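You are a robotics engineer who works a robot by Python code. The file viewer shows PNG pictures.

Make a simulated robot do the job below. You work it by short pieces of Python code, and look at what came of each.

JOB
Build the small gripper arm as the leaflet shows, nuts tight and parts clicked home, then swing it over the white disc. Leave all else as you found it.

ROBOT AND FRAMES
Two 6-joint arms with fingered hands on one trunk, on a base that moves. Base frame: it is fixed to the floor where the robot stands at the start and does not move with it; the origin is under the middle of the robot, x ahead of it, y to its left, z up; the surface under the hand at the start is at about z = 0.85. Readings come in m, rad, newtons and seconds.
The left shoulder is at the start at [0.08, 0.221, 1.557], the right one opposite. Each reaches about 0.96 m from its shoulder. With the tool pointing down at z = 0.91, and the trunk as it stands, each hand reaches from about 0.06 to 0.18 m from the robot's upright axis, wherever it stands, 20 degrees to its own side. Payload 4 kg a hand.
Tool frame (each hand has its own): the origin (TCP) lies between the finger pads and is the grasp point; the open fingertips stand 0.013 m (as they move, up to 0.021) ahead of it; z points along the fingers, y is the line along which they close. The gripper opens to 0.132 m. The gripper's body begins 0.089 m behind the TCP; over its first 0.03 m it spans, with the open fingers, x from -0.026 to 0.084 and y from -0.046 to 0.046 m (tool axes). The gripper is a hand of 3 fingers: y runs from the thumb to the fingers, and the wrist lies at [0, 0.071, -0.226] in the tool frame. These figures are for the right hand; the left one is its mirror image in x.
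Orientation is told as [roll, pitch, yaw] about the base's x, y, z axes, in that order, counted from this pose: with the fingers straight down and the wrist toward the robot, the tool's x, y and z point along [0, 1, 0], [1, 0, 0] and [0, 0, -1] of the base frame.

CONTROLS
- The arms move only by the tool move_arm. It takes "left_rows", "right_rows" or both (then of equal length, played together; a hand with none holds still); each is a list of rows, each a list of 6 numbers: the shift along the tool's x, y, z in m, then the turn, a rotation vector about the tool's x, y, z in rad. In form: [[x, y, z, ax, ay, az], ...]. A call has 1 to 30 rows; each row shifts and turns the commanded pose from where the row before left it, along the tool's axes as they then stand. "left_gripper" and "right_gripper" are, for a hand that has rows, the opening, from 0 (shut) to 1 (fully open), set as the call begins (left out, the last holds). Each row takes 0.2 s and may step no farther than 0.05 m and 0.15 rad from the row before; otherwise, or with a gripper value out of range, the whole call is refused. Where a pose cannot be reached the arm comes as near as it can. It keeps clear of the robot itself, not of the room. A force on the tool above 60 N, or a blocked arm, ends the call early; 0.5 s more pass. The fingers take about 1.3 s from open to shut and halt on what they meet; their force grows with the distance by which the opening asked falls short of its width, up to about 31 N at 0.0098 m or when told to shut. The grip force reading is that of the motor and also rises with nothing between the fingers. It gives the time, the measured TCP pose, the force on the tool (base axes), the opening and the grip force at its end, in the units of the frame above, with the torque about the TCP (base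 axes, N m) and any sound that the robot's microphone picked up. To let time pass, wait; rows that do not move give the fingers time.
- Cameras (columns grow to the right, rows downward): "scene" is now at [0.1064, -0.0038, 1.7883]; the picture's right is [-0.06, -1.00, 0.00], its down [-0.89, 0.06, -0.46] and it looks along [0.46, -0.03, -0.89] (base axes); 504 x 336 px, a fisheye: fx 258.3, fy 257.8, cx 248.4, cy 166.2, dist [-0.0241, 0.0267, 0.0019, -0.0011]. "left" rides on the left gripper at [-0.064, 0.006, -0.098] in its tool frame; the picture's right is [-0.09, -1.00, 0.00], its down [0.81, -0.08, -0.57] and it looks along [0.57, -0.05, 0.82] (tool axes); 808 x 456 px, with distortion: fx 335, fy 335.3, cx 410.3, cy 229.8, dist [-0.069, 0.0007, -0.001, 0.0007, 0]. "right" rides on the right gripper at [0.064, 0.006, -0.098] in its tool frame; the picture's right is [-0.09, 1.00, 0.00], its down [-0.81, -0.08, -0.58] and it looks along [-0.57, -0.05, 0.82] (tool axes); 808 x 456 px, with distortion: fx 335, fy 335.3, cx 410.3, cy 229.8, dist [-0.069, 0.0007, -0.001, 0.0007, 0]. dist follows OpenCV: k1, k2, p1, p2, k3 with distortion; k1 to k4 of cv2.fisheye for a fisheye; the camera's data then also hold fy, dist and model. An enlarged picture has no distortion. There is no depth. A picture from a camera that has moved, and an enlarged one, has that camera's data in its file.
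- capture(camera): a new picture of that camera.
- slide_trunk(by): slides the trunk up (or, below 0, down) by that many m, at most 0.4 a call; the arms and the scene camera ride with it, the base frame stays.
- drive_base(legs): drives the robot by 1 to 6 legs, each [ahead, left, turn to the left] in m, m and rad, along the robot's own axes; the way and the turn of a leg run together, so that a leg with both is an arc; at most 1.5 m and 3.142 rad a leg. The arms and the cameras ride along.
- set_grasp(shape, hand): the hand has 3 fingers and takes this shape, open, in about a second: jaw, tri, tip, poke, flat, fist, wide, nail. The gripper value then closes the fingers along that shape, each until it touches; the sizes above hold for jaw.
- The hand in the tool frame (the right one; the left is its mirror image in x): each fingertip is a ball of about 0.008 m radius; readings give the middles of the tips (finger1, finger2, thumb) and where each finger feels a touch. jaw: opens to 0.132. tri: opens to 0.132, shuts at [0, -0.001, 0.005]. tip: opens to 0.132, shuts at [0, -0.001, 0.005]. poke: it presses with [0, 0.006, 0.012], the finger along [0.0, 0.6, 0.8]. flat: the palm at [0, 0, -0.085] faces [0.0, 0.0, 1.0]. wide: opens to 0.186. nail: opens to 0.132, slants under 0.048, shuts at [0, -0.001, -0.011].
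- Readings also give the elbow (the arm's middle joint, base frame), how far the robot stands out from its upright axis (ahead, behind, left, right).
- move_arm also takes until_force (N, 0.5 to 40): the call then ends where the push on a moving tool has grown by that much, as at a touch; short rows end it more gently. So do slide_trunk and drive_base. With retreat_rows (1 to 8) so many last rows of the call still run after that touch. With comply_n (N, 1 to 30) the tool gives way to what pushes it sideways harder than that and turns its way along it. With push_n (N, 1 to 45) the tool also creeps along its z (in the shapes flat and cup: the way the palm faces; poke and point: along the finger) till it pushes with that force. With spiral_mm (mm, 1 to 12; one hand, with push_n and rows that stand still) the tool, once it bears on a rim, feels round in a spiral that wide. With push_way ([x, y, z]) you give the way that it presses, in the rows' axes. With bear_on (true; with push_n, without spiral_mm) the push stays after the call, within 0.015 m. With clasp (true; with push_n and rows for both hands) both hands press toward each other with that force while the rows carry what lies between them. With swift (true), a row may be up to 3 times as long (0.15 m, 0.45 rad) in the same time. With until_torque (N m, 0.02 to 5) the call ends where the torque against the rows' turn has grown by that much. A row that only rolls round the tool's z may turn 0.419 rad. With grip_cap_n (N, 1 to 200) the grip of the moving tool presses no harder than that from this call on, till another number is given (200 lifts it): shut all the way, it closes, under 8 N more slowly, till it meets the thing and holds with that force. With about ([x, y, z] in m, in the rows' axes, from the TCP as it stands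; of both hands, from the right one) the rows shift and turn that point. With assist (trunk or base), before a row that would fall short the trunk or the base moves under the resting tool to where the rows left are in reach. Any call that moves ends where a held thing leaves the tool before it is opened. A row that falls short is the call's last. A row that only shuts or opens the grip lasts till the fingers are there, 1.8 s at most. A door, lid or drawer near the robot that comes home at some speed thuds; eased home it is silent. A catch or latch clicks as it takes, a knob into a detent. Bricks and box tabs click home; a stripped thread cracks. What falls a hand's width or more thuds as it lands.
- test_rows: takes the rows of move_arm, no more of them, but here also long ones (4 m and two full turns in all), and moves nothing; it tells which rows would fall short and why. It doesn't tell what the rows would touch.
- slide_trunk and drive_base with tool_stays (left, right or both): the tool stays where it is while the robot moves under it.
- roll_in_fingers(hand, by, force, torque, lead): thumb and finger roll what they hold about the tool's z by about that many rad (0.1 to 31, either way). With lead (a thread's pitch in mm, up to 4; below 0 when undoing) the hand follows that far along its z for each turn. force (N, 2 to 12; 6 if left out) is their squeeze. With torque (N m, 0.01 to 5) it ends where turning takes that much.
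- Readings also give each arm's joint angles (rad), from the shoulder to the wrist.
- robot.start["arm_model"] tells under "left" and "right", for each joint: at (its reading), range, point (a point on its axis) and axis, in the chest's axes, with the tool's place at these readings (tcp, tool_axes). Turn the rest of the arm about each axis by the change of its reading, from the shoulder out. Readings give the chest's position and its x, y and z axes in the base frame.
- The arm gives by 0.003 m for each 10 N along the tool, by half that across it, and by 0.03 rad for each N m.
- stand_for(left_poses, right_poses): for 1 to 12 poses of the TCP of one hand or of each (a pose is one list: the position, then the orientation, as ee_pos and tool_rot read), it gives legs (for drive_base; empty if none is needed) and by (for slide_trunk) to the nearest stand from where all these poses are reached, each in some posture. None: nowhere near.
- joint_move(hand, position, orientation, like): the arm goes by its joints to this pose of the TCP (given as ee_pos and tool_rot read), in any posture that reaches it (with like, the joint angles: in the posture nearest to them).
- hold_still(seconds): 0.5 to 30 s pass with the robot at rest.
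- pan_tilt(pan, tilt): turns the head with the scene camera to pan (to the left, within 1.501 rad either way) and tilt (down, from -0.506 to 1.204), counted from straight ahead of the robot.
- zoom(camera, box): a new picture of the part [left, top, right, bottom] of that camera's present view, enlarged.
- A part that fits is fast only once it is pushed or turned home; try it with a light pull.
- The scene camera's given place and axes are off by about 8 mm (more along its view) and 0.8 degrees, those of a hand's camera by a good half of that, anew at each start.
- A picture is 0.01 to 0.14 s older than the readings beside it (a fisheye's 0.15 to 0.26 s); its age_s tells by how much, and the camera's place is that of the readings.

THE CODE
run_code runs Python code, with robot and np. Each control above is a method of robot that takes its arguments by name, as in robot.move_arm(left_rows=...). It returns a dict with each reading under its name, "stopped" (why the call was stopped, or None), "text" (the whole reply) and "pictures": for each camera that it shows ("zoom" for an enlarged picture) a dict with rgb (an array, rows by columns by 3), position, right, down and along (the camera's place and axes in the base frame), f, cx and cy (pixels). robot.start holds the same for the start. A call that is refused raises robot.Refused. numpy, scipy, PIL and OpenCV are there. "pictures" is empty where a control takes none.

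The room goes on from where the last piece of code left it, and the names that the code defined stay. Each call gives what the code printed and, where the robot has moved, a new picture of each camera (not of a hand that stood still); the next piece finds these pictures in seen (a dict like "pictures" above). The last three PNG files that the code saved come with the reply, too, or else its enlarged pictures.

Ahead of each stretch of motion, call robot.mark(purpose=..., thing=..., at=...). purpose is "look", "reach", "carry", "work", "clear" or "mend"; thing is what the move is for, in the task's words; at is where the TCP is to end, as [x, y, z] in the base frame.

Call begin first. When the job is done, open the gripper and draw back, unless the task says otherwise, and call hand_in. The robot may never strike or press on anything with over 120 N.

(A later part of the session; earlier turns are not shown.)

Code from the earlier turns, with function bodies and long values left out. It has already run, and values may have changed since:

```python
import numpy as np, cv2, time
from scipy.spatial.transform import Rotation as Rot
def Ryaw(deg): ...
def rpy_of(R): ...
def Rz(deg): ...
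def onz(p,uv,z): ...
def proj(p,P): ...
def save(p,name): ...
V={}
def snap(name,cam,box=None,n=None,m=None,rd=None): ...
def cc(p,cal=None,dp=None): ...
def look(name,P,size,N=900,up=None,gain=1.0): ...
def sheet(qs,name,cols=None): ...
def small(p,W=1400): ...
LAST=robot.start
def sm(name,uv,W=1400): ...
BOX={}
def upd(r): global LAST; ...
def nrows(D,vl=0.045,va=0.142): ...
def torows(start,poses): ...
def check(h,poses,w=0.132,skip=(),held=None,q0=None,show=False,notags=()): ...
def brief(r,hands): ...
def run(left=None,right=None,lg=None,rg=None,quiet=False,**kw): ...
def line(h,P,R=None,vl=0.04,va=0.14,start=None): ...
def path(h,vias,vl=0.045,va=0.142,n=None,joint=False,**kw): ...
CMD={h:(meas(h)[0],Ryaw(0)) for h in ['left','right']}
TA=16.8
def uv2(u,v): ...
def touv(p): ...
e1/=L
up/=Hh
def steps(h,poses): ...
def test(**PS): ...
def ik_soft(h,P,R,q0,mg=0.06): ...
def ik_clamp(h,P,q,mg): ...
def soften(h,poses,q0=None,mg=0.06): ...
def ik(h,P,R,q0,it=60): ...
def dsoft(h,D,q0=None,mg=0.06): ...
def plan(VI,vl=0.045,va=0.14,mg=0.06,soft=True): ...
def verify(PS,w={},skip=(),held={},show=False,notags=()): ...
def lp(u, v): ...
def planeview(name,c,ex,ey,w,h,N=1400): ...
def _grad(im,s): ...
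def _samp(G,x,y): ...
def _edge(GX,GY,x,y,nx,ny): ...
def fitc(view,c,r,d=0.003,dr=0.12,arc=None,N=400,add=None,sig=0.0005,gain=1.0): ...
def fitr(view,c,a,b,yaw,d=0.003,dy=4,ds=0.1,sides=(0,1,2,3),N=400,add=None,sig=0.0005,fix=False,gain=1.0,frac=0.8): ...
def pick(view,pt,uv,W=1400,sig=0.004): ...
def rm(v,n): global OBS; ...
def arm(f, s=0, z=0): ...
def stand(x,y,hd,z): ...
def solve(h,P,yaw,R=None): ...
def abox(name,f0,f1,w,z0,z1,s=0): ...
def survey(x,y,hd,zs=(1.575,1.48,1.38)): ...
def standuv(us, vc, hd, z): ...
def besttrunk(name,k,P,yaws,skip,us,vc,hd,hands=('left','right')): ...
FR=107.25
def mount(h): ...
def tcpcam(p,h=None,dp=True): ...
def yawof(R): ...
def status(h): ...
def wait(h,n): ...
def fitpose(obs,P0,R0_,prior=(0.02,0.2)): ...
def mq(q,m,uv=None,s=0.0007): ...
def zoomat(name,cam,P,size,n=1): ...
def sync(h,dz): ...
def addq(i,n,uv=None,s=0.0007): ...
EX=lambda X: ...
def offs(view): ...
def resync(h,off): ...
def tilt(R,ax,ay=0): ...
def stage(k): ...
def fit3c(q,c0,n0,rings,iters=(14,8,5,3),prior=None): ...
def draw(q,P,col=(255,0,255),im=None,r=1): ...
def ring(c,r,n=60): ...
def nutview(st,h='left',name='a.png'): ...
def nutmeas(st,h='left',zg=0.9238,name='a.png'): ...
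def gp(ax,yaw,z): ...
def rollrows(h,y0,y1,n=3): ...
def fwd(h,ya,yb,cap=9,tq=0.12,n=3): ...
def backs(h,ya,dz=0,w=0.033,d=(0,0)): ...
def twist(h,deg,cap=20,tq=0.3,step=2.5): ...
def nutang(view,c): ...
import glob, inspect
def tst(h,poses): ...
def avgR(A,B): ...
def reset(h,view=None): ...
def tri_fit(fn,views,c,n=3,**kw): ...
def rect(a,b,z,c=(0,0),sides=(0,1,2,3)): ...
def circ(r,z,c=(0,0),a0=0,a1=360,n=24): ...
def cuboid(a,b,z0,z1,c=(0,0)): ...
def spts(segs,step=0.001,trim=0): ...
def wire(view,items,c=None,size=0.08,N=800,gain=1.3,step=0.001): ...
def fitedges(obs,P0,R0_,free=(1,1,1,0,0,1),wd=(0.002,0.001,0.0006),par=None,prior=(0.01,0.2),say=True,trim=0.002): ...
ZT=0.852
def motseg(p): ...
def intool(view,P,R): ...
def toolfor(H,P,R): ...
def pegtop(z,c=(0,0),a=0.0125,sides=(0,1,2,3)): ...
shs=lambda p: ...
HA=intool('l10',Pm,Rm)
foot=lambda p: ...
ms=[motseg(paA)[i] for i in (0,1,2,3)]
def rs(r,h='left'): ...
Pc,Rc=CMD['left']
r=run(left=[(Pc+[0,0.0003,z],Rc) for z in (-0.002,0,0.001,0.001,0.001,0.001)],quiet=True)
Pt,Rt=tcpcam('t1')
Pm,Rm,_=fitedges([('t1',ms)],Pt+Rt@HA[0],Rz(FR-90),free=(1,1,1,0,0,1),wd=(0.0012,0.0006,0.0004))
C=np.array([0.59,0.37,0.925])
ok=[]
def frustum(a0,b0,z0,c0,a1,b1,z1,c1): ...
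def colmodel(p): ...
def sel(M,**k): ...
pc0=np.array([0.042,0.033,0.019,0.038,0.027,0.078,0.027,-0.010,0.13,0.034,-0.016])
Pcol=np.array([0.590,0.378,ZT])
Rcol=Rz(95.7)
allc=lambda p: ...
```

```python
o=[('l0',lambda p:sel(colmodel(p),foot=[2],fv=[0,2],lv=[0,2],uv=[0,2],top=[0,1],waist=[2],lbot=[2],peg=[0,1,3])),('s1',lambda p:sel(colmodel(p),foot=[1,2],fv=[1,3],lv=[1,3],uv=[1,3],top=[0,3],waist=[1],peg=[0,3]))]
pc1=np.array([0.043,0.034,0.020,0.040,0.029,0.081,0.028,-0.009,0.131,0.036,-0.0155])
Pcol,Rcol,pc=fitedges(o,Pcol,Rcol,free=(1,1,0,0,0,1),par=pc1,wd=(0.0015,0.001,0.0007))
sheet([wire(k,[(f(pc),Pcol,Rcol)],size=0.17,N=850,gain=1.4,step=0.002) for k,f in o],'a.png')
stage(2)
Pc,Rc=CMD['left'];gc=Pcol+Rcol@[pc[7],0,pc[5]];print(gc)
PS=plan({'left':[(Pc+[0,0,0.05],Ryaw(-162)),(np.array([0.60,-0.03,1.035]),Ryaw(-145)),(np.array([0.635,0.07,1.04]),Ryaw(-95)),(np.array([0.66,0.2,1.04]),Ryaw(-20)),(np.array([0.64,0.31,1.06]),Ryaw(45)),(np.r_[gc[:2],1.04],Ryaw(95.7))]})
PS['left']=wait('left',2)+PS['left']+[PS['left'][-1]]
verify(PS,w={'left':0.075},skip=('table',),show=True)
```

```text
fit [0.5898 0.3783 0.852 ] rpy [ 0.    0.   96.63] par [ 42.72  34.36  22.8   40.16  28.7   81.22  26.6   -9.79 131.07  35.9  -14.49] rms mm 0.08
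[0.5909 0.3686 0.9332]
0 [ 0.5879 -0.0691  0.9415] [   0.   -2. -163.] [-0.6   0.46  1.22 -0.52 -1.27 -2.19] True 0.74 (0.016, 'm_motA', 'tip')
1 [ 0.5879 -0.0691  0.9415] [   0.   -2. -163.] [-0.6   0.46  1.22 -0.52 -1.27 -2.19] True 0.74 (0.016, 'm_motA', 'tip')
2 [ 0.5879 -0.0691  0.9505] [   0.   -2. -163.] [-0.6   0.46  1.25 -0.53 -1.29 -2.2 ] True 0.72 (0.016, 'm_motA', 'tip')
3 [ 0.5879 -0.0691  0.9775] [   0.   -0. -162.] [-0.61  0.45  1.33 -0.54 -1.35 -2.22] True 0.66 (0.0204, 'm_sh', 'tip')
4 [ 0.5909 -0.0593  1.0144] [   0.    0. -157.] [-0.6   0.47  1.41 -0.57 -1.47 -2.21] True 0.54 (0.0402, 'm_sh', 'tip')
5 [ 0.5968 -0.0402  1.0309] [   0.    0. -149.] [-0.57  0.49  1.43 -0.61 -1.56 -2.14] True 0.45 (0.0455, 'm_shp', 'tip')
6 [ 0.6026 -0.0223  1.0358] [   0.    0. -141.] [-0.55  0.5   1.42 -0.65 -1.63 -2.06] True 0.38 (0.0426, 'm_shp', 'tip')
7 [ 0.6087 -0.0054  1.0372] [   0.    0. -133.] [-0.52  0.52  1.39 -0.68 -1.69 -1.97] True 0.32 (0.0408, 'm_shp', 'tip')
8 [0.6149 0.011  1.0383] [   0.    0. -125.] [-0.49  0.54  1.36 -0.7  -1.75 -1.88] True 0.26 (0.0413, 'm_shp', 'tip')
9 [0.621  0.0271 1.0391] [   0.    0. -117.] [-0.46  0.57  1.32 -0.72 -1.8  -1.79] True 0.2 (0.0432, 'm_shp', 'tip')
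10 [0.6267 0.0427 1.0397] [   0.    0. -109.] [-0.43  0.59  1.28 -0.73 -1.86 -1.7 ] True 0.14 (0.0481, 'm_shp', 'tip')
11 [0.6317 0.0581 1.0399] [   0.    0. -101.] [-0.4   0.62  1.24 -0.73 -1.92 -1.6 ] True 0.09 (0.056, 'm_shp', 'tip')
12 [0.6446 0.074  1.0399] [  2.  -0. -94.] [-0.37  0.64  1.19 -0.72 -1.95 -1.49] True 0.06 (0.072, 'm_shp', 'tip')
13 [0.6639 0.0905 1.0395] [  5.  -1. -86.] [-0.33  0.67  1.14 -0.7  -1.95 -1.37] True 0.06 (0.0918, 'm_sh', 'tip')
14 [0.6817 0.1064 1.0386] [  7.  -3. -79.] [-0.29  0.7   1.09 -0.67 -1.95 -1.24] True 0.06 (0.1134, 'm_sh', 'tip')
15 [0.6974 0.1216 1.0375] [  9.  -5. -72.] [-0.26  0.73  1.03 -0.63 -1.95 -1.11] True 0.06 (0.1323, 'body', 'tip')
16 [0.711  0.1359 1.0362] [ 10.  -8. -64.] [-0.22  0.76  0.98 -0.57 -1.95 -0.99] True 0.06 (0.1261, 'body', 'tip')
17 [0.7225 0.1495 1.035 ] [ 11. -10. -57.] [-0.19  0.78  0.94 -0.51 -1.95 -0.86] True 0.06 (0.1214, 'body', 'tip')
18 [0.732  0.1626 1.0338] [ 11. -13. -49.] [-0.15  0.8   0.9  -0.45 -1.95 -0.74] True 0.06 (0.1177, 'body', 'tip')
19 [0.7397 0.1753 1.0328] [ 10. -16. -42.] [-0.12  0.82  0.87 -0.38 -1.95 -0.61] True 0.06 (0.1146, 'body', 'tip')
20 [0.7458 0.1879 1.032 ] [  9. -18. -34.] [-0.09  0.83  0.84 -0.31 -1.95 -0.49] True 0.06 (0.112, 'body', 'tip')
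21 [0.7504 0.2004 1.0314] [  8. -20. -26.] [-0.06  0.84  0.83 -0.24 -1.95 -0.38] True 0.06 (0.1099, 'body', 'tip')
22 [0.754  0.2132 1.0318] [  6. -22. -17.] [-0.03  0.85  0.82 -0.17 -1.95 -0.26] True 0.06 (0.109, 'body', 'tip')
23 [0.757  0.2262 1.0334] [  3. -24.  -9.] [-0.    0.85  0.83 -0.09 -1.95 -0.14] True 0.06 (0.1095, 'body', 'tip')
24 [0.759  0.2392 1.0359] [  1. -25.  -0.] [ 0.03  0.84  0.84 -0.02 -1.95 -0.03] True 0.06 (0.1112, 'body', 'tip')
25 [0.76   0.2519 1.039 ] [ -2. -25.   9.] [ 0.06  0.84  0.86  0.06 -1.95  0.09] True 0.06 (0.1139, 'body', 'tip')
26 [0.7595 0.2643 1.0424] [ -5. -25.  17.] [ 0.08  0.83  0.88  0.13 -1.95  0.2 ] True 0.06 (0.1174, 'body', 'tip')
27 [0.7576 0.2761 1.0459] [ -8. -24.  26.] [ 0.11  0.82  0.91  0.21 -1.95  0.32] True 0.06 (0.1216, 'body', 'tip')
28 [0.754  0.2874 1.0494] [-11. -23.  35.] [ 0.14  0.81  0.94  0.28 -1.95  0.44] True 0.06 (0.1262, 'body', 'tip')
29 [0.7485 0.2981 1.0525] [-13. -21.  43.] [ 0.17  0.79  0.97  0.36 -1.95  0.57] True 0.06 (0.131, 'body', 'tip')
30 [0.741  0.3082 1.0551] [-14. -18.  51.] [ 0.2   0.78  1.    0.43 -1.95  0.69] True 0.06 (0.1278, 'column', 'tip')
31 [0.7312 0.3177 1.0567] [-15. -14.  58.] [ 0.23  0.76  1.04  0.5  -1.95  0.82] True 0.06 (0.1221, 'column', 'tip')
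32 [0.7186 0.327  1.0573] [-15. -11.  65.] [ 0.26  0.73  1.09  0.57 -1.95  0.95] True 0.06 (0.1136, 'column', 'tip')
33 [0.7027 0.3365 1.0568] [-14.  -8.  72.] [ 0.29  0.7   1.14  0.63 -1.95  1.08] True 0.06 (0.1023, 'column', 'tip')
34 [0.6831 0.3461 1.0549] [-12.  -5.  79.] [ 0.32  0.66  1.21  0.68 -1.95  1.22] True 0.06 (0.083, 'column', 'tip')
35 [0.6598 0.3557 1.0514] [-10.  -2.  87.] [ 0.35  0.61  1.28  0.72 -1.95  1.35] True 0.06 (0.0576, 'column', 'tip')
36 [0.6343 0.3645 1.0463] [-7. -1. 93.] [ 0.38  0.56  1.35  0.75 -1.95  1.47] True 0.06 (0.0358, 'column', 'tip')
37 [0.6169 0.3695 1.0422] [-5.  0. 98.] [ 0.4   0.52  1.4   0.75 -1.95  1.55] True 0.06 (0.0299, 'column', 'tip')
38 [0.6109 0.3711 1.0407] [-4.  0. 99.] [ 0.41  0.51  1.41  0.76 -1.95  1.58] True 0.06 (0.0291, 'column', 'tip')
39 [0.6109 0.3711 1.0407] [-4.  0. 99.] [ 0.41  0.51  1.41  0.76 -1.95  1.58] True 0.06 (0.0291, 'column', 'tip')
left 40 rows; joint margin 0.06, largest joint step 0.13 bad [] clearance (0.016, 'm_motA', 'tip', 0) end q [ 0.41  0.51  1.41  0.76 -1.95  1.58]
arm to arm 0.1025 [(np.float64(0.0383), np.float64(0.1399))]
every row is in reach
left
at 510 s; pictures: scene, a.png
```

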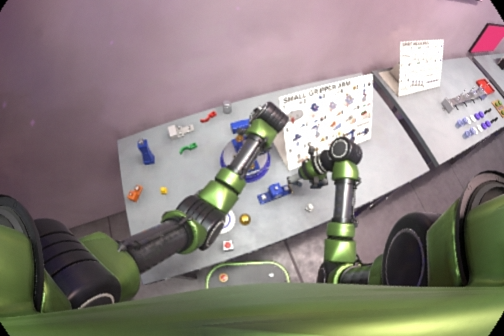

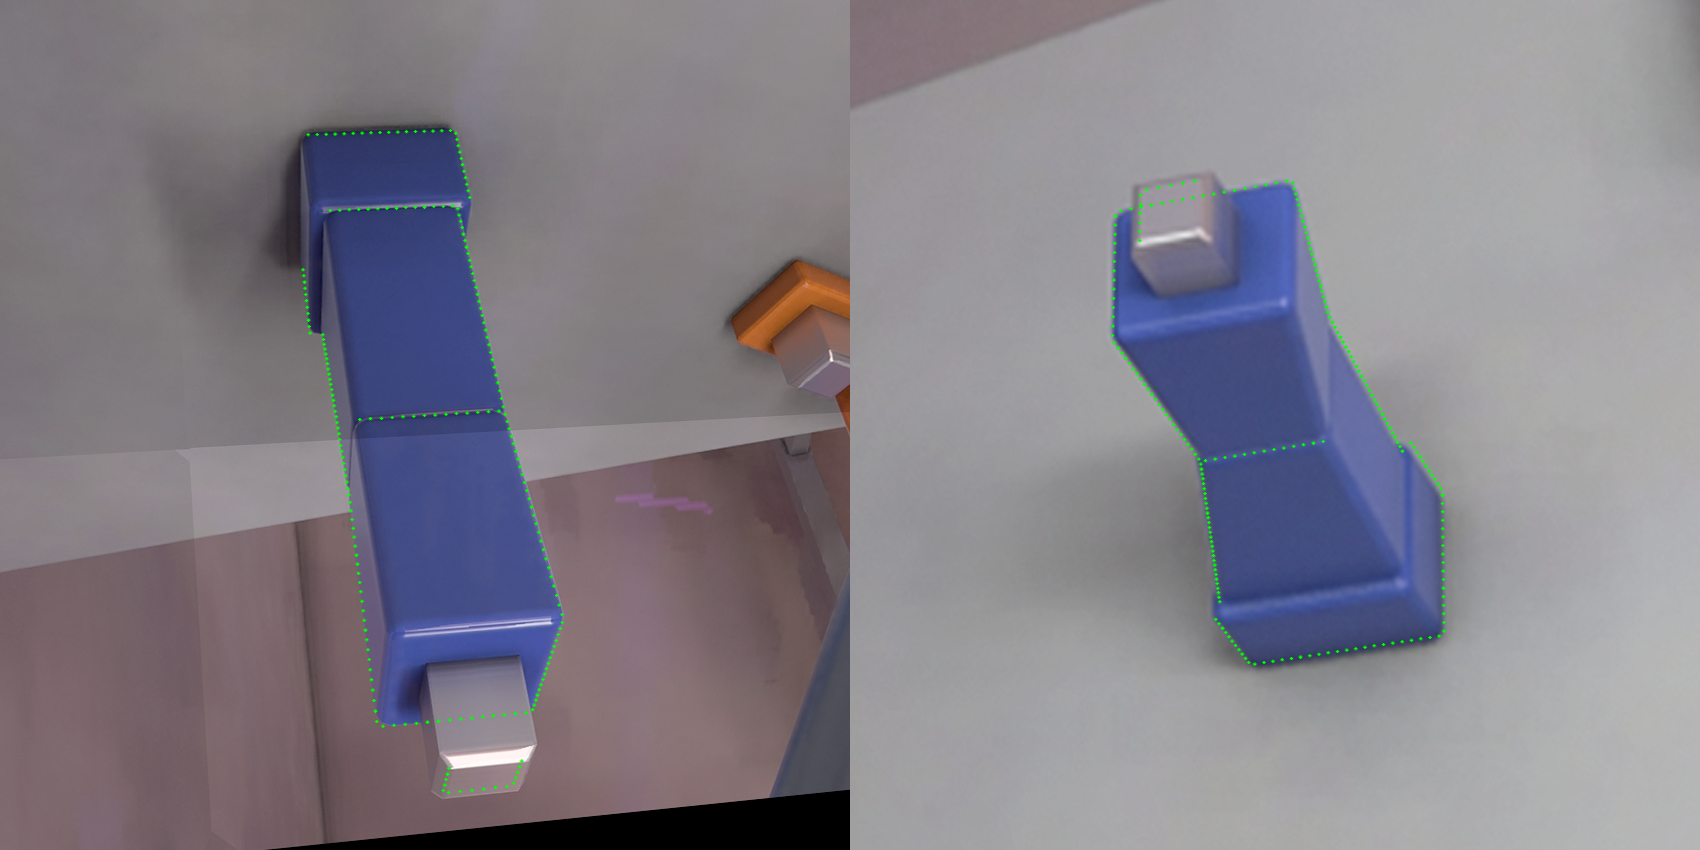

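```python
robot.mark(purpose='clear',thing='tall motor',at=[0.588,-0.069,1.03])
Pc,Rc=CMD['left']
r=run(left=[(Pc-[0,0,0.001],Rc)]*2,lg=0.066/0.132)
def trunk(by,**kw):
    z0=LAST['chest position'][2];r=robot.slide_trunk(by=by,**kw);upd(r)
    for h in CMD:
        if kw.get('tool_stays') not in(h,'both'):CMD[h]=(CMD[h][0]+[0,0,by],CMD[h][1])
    brief(r,['left','right']);return r
r=trunk(0.092)
reset('left');reset('right');print(CMD['left'][0],CMD['right'][0])
Pc,Rc=CMD['left']
PS=plan({'left':[(np.array([0.60,-0.03,1.04]),Ryaw(-145)),(np.array([0.625,0.07,1.04]),Ryaw(-95)),(np.array([0.63,0.2,1.03]),Ryaw(-20)),(np.array([0.62,0.31,1.05]),Ryaw(45)),(np.r_[gc[:2],1.035],Ryaw(96.3))]})
PS['left']=PS['left']+[PS['left'][-1]]
verify(PS,w={'left':0.07},skip=('table',));print([(p.round(3).tolist(),np.degrees(rpy_of(R)).round(0).tolist()) for p,R in PS['left'][::4]],PS['left'][-1][0],np.degrees(rpy_of(PS['left'][-1][1])))
```

```text
t=511.4 stopped: None {"left joints allow a turn about the tool's z of": [0.698, -1.571]}
  left [ 0.588  -0.0703  0.9394] [   0.06   -2.35 -163.12] err mm [ 0.1 -1.2 -1.1] F [-0.8, -0.2, 0.5] M [-0.01, 0.0, -0.01] w 0.0653 grip 0.1 q [-0.6   0.45  1.23 -0.52 -1.27 -2.19] chest z 1.489
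t=513.0 stopped: None {}
  left [ 0.5894 -0.0692  1.0298] [   0.06   -2.35 -163.12] err mm [ 1.5 -0.1 -2.7] F [0.6, 0.5, -0.4] M [-0.01, 0.01, -0.02] w 0.0654 grip 0.0 q [-0.6   0.45  1.23 -0.52 -1.27 -2.19] chest z 1.5788
  right [ 0.4182 -0.2148  1.0234] [ -0.11   0.06 -90.87] err mm [-1.8  0.2  1.4] F [-1.3, -0.3, 1.2] M [0.02, -0.03, 0.01] w 0.026 grip 0.1 q [ 0.19 -0.1   1.92  0.73 -1.87  1.6 ] chest z 1.5788
[ 0.5877 -0.0682  1.0298] [ 0.4174 -0.2136  1.0232]
left 37 rows; joint margin 0.06, largest joint step 0.13 bad [] clearance (0.0237, 'column', 'tip', 35) end q [ 0.41  0.48  1.19  0.69 -1.84  1.4 ]
arm to arm 0.1062 [(np.float64(0.0197), np.float64(0.1367))]
every row is in reach
left 
[([0.589, -0.065, 1.031], [0.0, -2.0, -162.0]), ([0.607, -0.007, 1.04], [0.0, 0.0, -134.0]), ([0.623, 0.056, 1.04], [0.0, 0.0, -103.0]), ([0.628, 0.113, 1.037], [0.0, -0.0, -71.0]), ([0.661, 0.166, 1.025], [4.0, -7.0, -41.0]), ([0.675, 0.22, 1.022], [1.0, -11.0, -10.0]), ([0.681, 0.275, 1.033], [-3.0, -13.0, 22.0]), ([0.662, 0.322, 1.044], [-6.0, -8.0, 53.0]), ([0.602, 0.355, 1.042], [-0.0, -0.0, 83.0]), ([0.591, 0.369, 1.035], [0.0, 0.0, 96.0])] [0.5909 0.3686 1.035 ] [ 0.   0.  96.3]
at 513 s; pictures: scene, right, left
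```

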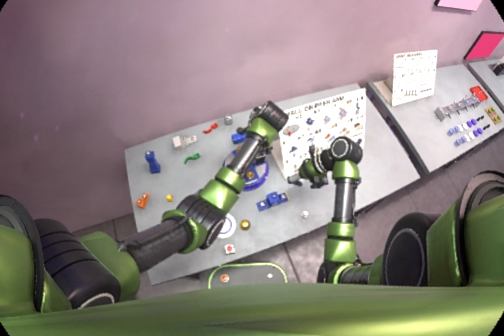

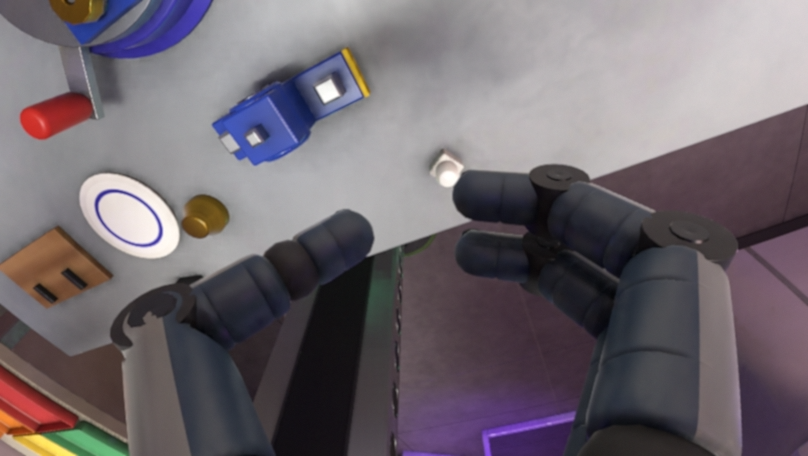

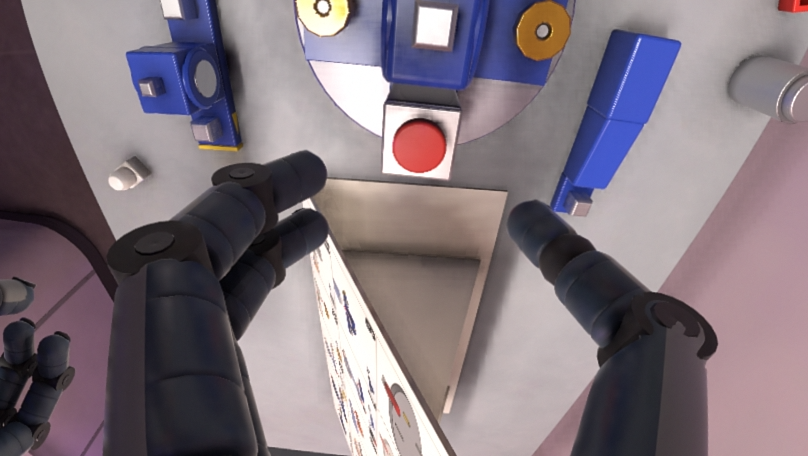

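```python
snap('l12','left',box=[80,0,808,250],n=4,m=2);snap('r8','right',box=[170,30,500,250],n=2,m=2)
robot.mark(purpose='reach',thing='upper arm',at=[0.591,0.369,0.94])
r=run(**PS);status('left')
snap('l13','left',box=[130,0,680,340],n=3,m=3);save(small(V['l13'],1300),'a.png')
snap('s5','scene',box=[170,100,330,250],n=2,m=2);save(small(V['s5'],1000),'b.png')
```

```text
t=517.8 stopped: None {"left joints allow a turn about the tool's z of": [2.443, -3.491]}
  left [0.6668 0.1763 1.0239] [  3.15  -7.79 -33.23] err mm [ 1.2 -2.8  0.5] F [-0.3, -0.2, 0.7] M [-0.02, 0.02, 0.03] w 0.0654 grip 0.1 q [-0.12  0.72  0.78 -0.3  -1.98 -0.48] chest z 1.5781
t=521.9 stopped: None {"left joints allow a turn about the tool's z of": [0.349, -1.571]}
  left [0.5908 0.3668 1.0352] [ 0.17  0.29 96.54] err mm [-0.1 -1.8  0.2] F [1.4, 0.1, 0.3] M [0.0, 0.03, 0.02] w 0.0654 grip 0.0 q [ 0.41  0.46  1.23  0.7  -1.85  1.42] chest z 1.5778
left cam tcp [0.5904 0.3674 1.0364] [ 0.24  0.32 96.5 ] | read [0.5908 0.3668 1.0352] [ 0.17  0.29 96.54] | cmd [0.5909 0.3686 1.035 ] [ 0.   0.  96.3] | cam-cmd [-0.5 -1.2  1.4] read-cmd [-0.1 -1.8  0.2]
at 522 s; pictures: scene, left, a.png, b.png
```

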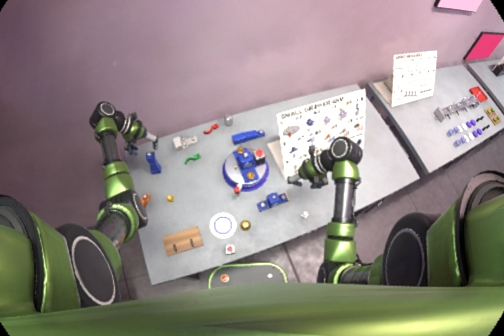

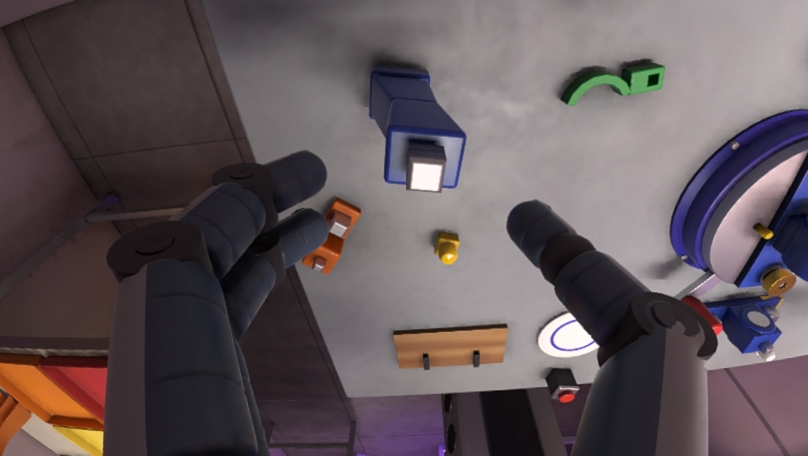

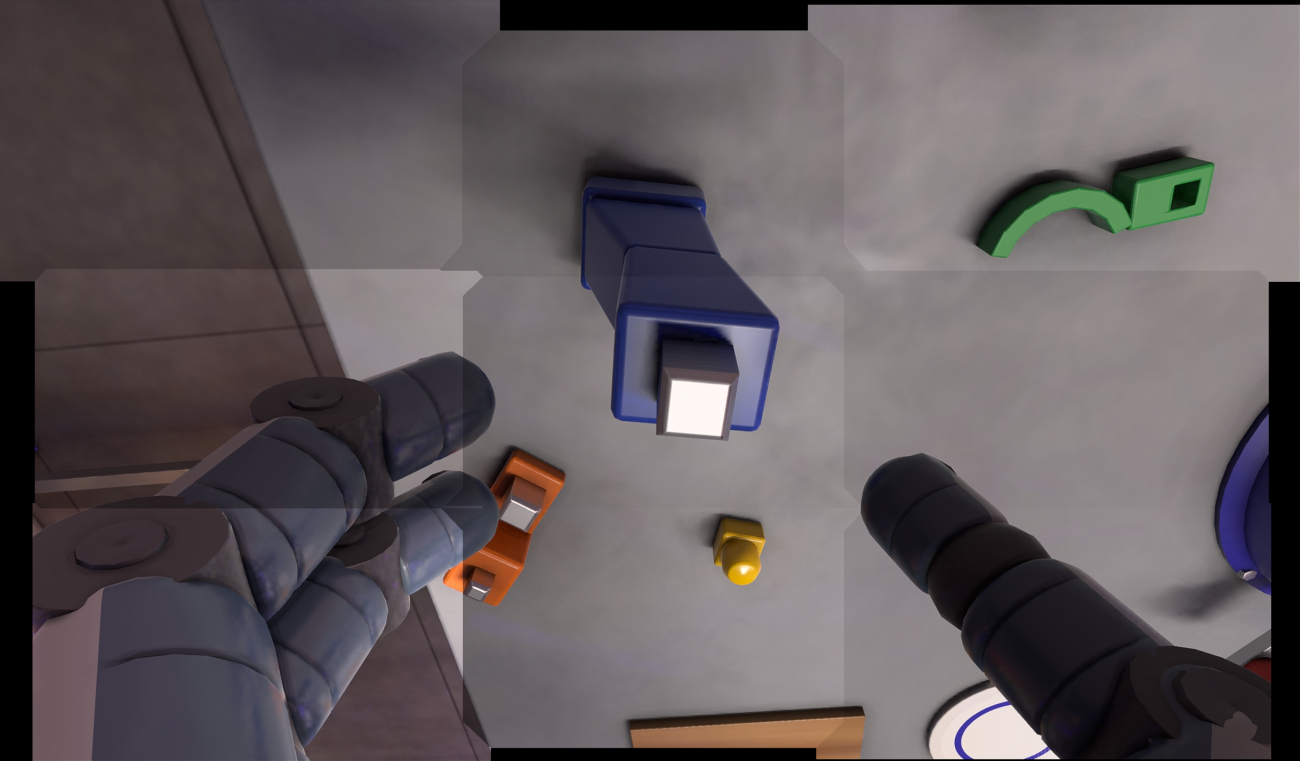

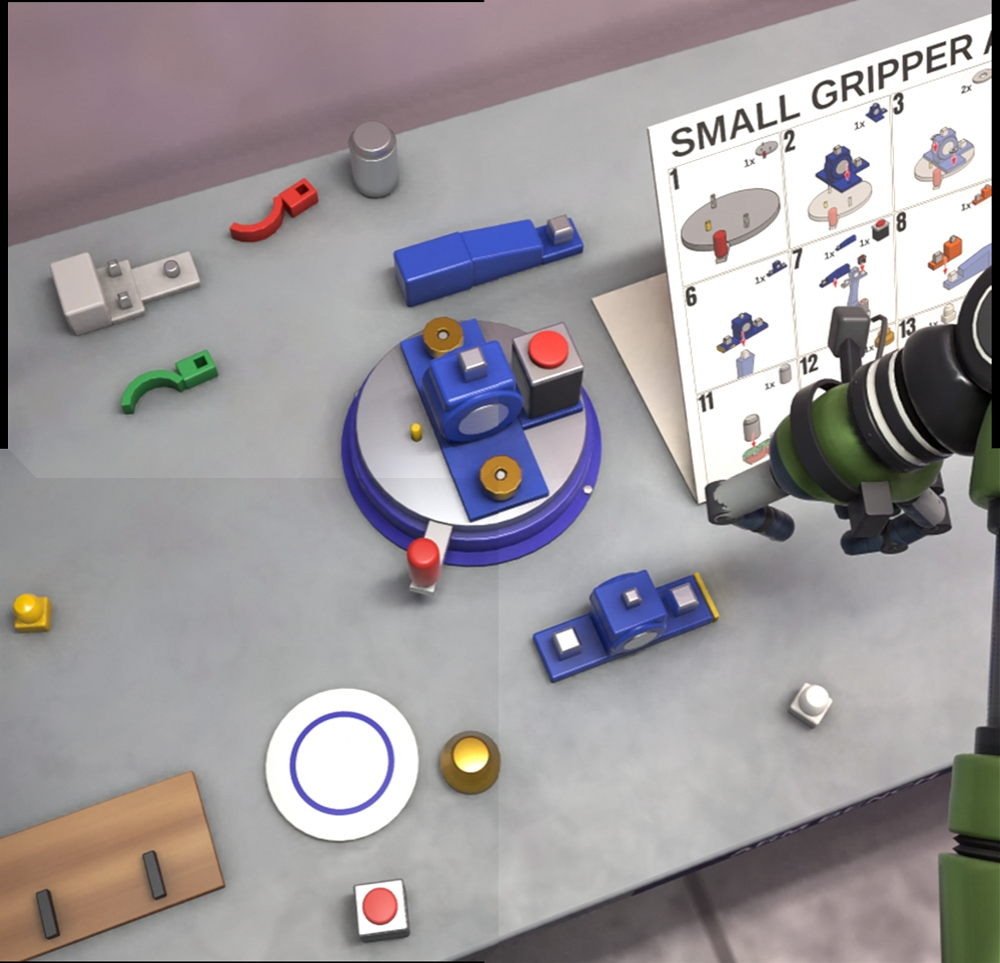

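```python
e13=lambda p:sel(colmodel(p),foot=[3],ftop=[0],fv=[3],lv=[1,3],uv=[3],top=[0,2,3],waist=[3],lbot=[3],peg=[0,1,2,3])
P_,R_,pc2=fitedges(o+[('l13',e13)],Pcol,Rcol,free=(1,1,0,0,0,1),par=pc,wd=(0.0012,0.0008,0.0006))
Pcol,Rcol,_=fitedges([('l13',e13(pc2))],P_,R_,free=(1,1,1,0,0,1),wd=(0.0012,0.0008,0.0005))
save(wire('l13',[(e13(pc2),Pcol,Rcol)],size=0.1,N=900,gain=1.5),'a.png')
snap('l14','left',box=[0,0,330,456],n=2,m=2);save(small(V['l14'],800),'b.png')
```

```text
fit [0.5898 0.3786 0.852 ] rpy [ 0.    0.   96.92] par [ 43.15  36.02  21.86  39.02  29.13  80.83  25.61 -10.16 130.88  36.41 -14.86] rms mm 0.09
fit [0.5902 0.3788 0.8522] rpy [ 0.    0.   96.57] par [] rms mm 0.08
at 522 s; pictures: a.png, b.png
```

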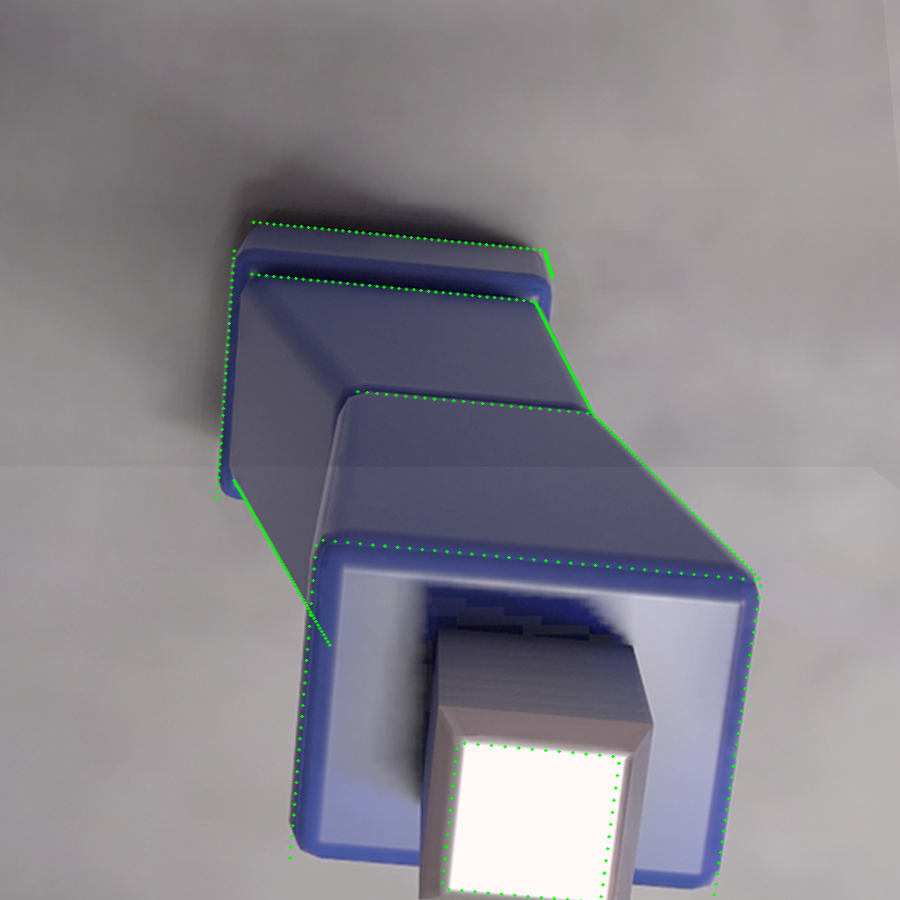

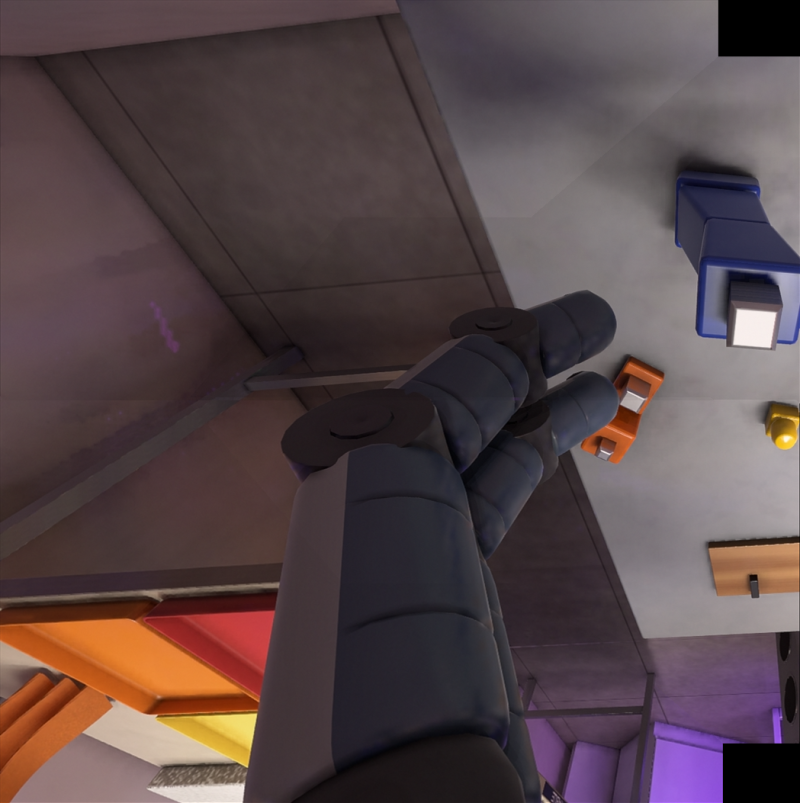

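```python
p=cc('l14')
for n,uv,z in[('room corner',(38,57),0),('back wall at table',(398,14),0),('left wall foot',(250,330),0),('leg foot',(297,355),0),('other table edge a',(5,600),0.85),('other table edge b',(270,588),0.85),('leg2',(530,682),0),('leg3',(652,677),0),('our corner',(645,637),ZT)]:
    X=onz(p,sm('l14',uv,800),z);print(n,X.round(3),'u,v',np.round(touv(X[:2]),3))
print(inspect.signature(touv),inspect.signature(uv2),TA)
```

```text
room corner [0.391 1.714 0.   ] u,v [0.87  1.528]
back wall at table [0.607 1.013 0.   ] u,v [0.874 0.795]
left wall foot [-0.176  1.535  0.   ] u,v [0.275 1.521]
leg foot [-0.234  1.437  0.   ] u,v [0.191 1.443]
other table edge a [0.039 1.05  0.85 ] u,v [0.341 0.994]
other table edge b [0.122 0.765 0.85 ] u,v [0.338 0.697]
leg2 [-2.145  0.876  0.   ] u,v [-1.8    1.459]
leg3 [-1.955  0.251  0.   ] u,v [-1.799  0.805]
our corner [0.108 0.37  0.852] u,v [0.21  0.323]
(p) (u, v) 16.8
at 522 s; pictures: none, as the robot has not moved
```

```python
def lean(R,deg,toward):
    """lean the top of the tool by deg toward the heading `toward`"""
    return Rot.from_rotvec(Rz(toward)@[0,np.radians(deg),0]).as_matrix()@R
reset('left','l13');pc=pc2
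ycol=np.degrees(np.arctan2(Rcol[1,0],Rcol[0,0]));Rg=lean(Ryaw(ycol),6,ycol+180)
gc=Pcol+Rcol@[pc[7],0,pc[5]];Pg=gc-Rg@[0,0.0,0.0035];print(Pg,np.degrees(rpy_of(Rg)))
PS=plan({'left':[(Pg-Rg[:,2]*0.075,Rg),(Pg,Rg)]},vl=0.018);PS['left']+=[PS['left'][-1]]
verify(PS,w={'left':0.06},skip=('table','column'))
r=run(**PS,lg=0.06/0.132);status('left')
snap('l15','left',box=[260,30,570,456],n=2,m=3)
e15=lambda p:sel(colmodel(p),foot=[3],fv=[0,3],lv=[0,3],uv=[0,3],waist=[3],lbot=[3],top=[0,2])
P_,R_,_=fitedges([('l15',e15(pc))],Pcol,Rcol,free=(1,1,1,0,0,1),wd=(0.002,0.001,0.0005))
H=intool('l15',P_,R_);print('waist in tool',H[0]+H[1]@[pc[7],0,pc[5]])
save(wire('l15',[(e15(pc),P_,R_)],size=0.14,N=1000,gain=1.5),'a.png')
```

```text
[0.5914 0.3683 0.9365] [-0.     -6.     96.5743]
left 10 rows; joint margin 0.17, largest joint step 0.07 bad [] clearance (0.0826, 'wrist', 'tip', 8) end q [ 0.36  0.5   0.88  0.57 -1.55  1.26]
arm to arm 0.3417 [(np.float64(0.0156), np.float64(0.0534))]
every row is in reach
t=524.2 stopped: None {"left joints allow a turn about the tool's z of": [0.873, -1.571]}
  left [0.591  0.3701 0.9366] [ 0.   -6.25 96.49] err mm [-0.4  1.8  0.1] F [0.2, -0.1, 0.7] M [0.01, 0.0, 0.02] w 0.0596 grip 0.1 q [ 0.37  0.49  0.91  0.57 -1.57  1.26] chest z 1.5778
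left cam tcp [0.5904 0.3689 0.9355] [-0.02 -6.06 96.56] | read [0.591  0.3701 0.9366] [ 0.   -6.25 96.49] | cmd [0.5914 0.3683 0.9365] [-0.   -6.   96.57] | cam-cmd [-1.   0.6 -1.1] read-cmd [-0.4  1.8  0.1]
fit [0.5889 0.3784 0.8509] rpy [ 0.    0.   96.99] par [] rms mm 0.11
waist in tool [ 0.0003 -0.001   0.0036]
at 524 s; pictures: scene, left, a.png
```

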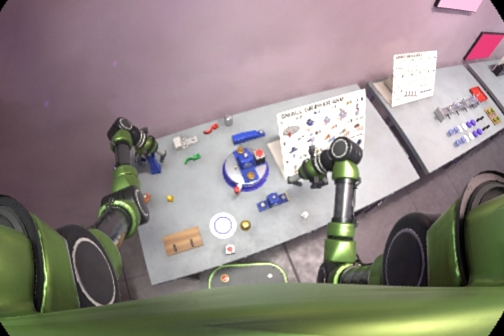

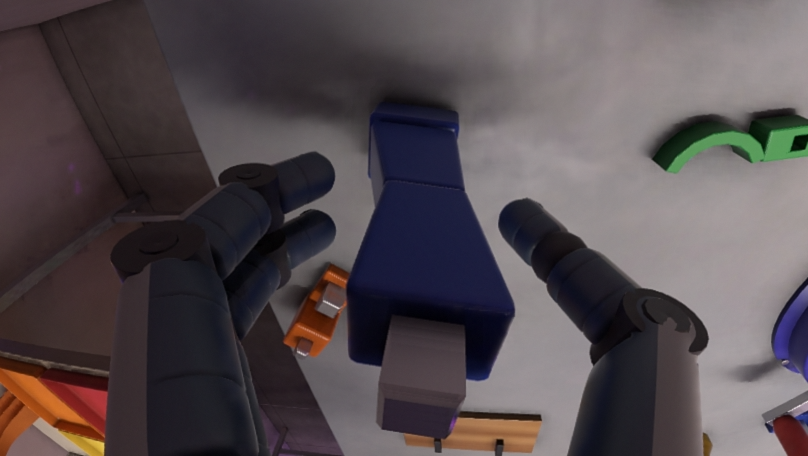

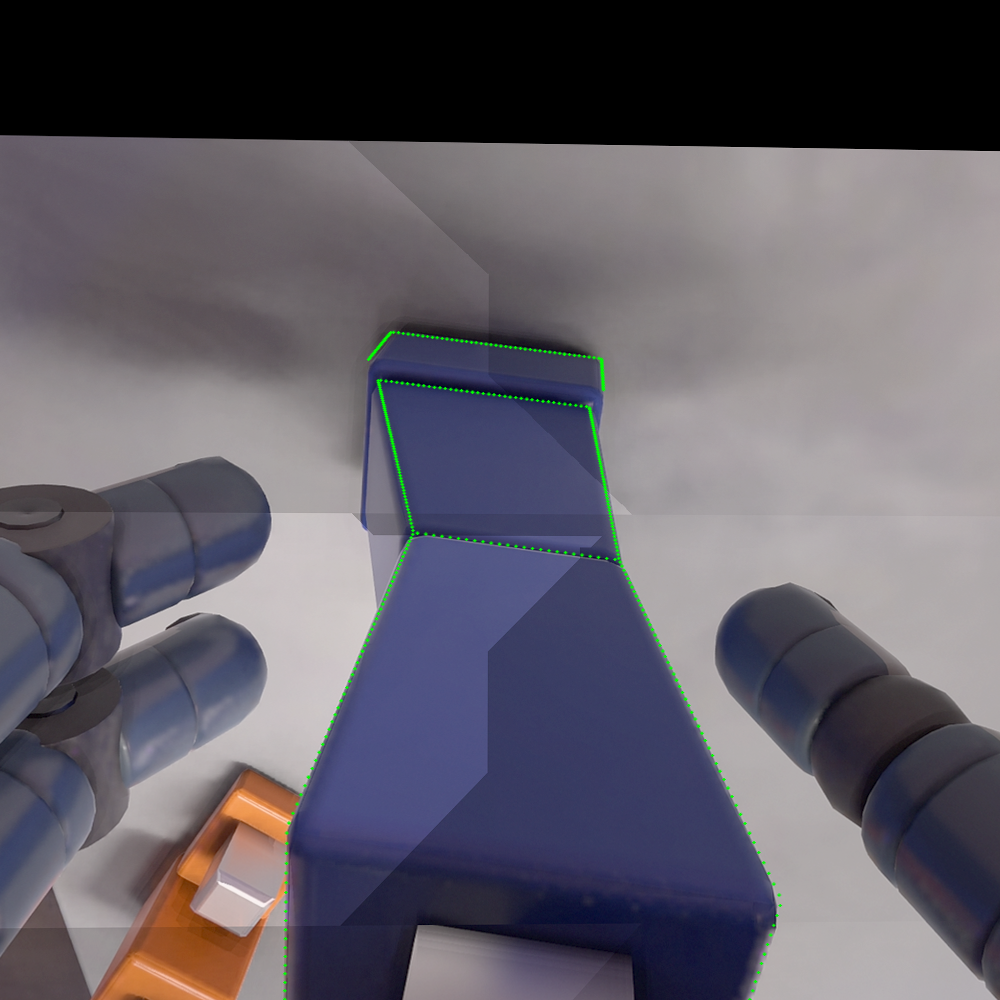

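```python
Pg,Rg=CMD['left'];Pg=Pg+Rg@[0.0003,-0.0008,0]
r=run(left=[(Pg,Rg)]*5,lg=0.0);print(r['left_fingertips'])
snap('l16','left',box=[300,50,540,400],n=1,m=3)
P2,R2,_=fitedges([('l16',e15(pc))],P_,R_,free=(1,1,1,1,1,1),wd=(0.002,0.001,0.0005))
HC=intool('l16',P2,R2);print('waist in tool',HC[0]+HC[1]@[pc[7],0,pc[5]],HC[0])
save(wire('l16',[(e15(pc),P2,R2)],size=0.14,N=1000,gain=1.5),'a.png')
```

```text
t=527.4 stopped: None {'left_mean force': [0.29, 0.67, -0.14], 'left_touch': [[-0.0111, 0.0163, 0.006], [0.0121, 0.0161, 0.0057], [-0.0002, -0.0117, 0.0033]], 'right_mean force': [-0.11, 0.16, -0.17], "left joints allow a turn about the tool's z of": [0.873, -1.571]}
  left [0.5924 0.3678 0.9359] [-0.23 -6.19 96.54] err mm [ 1.2  0.3 -0.6] F [0.3, 1.0, -1.0] M [0.13, 0.0, 0.01] w 0.0258 grip 31.0 q [ 0.36  0.48  0.92  0.57 -1.56  1.27] chest z 1.5777
[[-0.0117, 0.021, 0.005], [0.0119, 0.0212, 0.0054], [-0.0003, -0.0183, 0.0028]]
fit [0.59  0.376 0.851] rpy [-0.39  2.24 96.47] par [] rms mm 0.06
waist in tool [0.0008 0.0012 0.0035] [ 0.0003 -0.0007  0.0849]
at 527 s; pictures: scene, left, a.png
```

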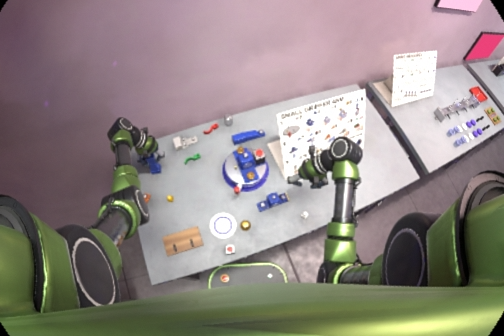

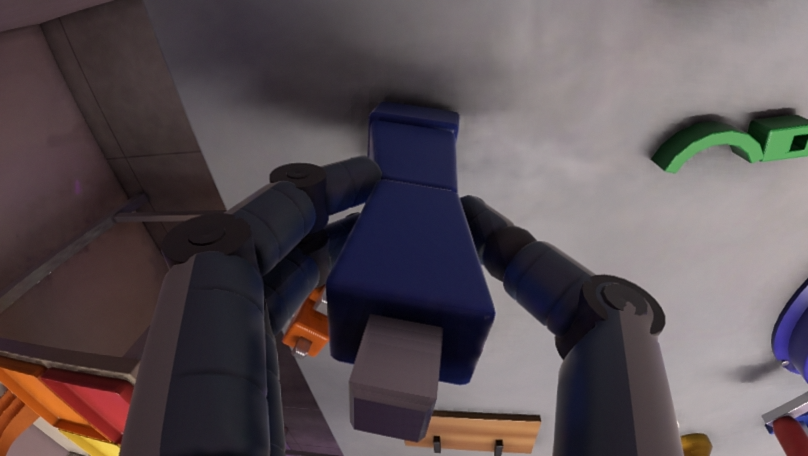

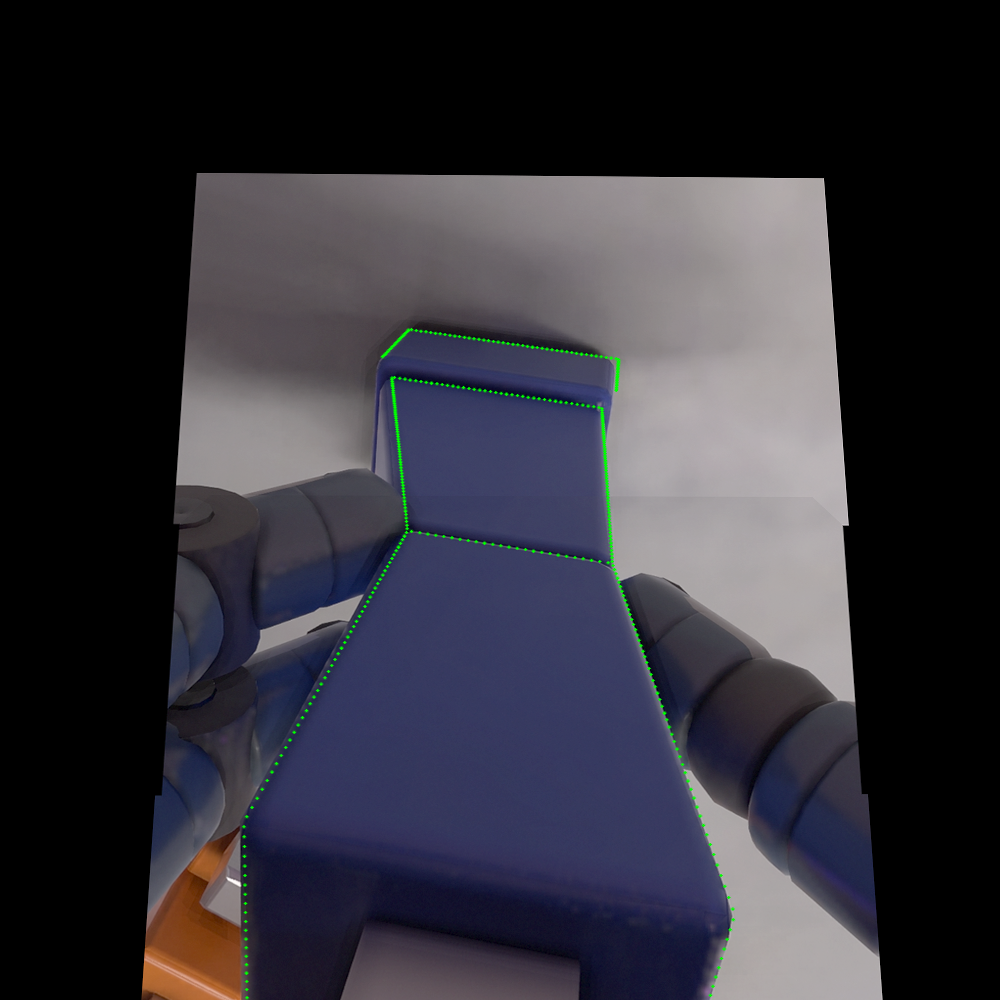

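```python
BOX.pop('column',None);AXs=np.array([0.5710,-0.0138]);FR=107.1
Pp,Rp=toolfor(HC,np.r_[AXs,1.024],Rz(FR));print(Pp,np.degrees(rpy_of(Rp)))
Pc,Rc=CMD['left']
PS=plan({'left':[(Pc+[0,-0.003,0.045],Rc),(np.array([0.585,0.27,1.06]),lean(Ryaw(99),7,-80)),(np.array([0.578,0.10,1.115]),lean(Ryaw(104),8,-76)),(Pp+[0,0.012,0.006],Rp),(Pp,Rp)]},vl=0.035)
PS['left']+=[PS['left'][-1]]
heldC=[([x,y,z],0.01) for x in(-.008,.008) for y in(-.012,.012) for z in(0.076,0.05)]
verify(PS,w={'left':0.03},skip=('table',),held={'left':heldC});print(PS['left'][-1][0])
robot.mark(purpose='carry',thing='upper arm',at=[0.574,-0.024,1.052])
r=run(**PS);print(r['left_fingertips']);status('left')
snap('l17','left',box=[270,0,590,400],n=2,m=3)
Pt,Rt=tcpcam('l17');P2,R2,_=fitedges([('l17',e15(pc))],Pt+Rt@HC[0],Rt@HC[1],free=(1,1,1,1,1,1),wd=(0.002,0.001,0.0005))
HC2=intool('l17',P2,R2);print(HC2[0],np.degrees(Rot.from_matrix(HC2[1]@HC[1].T).as_rotvec()))
save(wire('l17',[(e15(pc),P2,R2)],c=P2+[0,0,0.02],size=0.15,N=1200,gain=1.5),'a.png')
```

```text
[ 0.5752 -0.0249  1.1081] [  0.3159  -8.4997 107.0508]
left 18 rows; joint margin 0.20, largest joint step 0.13 bad [] clearance (0.0374, 'm_shp', 'held', 16) end q [-0.41  0.45  1.48  0.41 -1.56  2.35]
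arm to arm 0.1398 [(np.float64(0.033), np.float64(0.0199))]
every row is in reach
[ 0.5752 -0.0249  1.1081]
t=531.9 stopped: None {'left_touch': [[-0.0106, 0.0157, 0.0064], [0.0114, 0.0158, 0.0053], [0.0001, -0.013, 0.0028]], "left joints allow a turn about the tool's z of": [0.873, -0.524]}
  left [ 0.5755 -0.0268  1.1063] [  0.29  -8.65 107.14] err mm [ 0.3 -1.9 -1.8] F [-1.4, 0.1, -1.9] M [0.01, -0.01, -0.01] w 0.0255 grip 31.3 q [-0.41  0.44  1.49  0.41 -1.56  2.36] chest z 1.5787
[[-0.0117, 0.021, 0.005], [0.0119, 0.0212, 0.0054], [-0.0003, -0.0183, 0.0028]]
left cam tcp [ 0.5754 -0.0258  1.106 ] [  0.22  -8.72 107.09] | read [ 0.5755 -0.0268  1.1063] [  0.29  -8.65 107.14] | cmd [ 0.5752 -0.0249  1.1081] [  0.32  -8.5  107.05] | cam-cmd [ 0.1 -0.9 -2.1] read-cmd [ 0.3 -1.9 -1.8]
fit [ 0.5713 -0.0155  1.0221] rpy [  0.56   0.37 107.24] par [] rms mm 0.06
[ 0.0006 -0.0017  0.0846] [ 0.5818  0.6648 -0.0098]
at 532 s; pictures: scene, left, a.png
```

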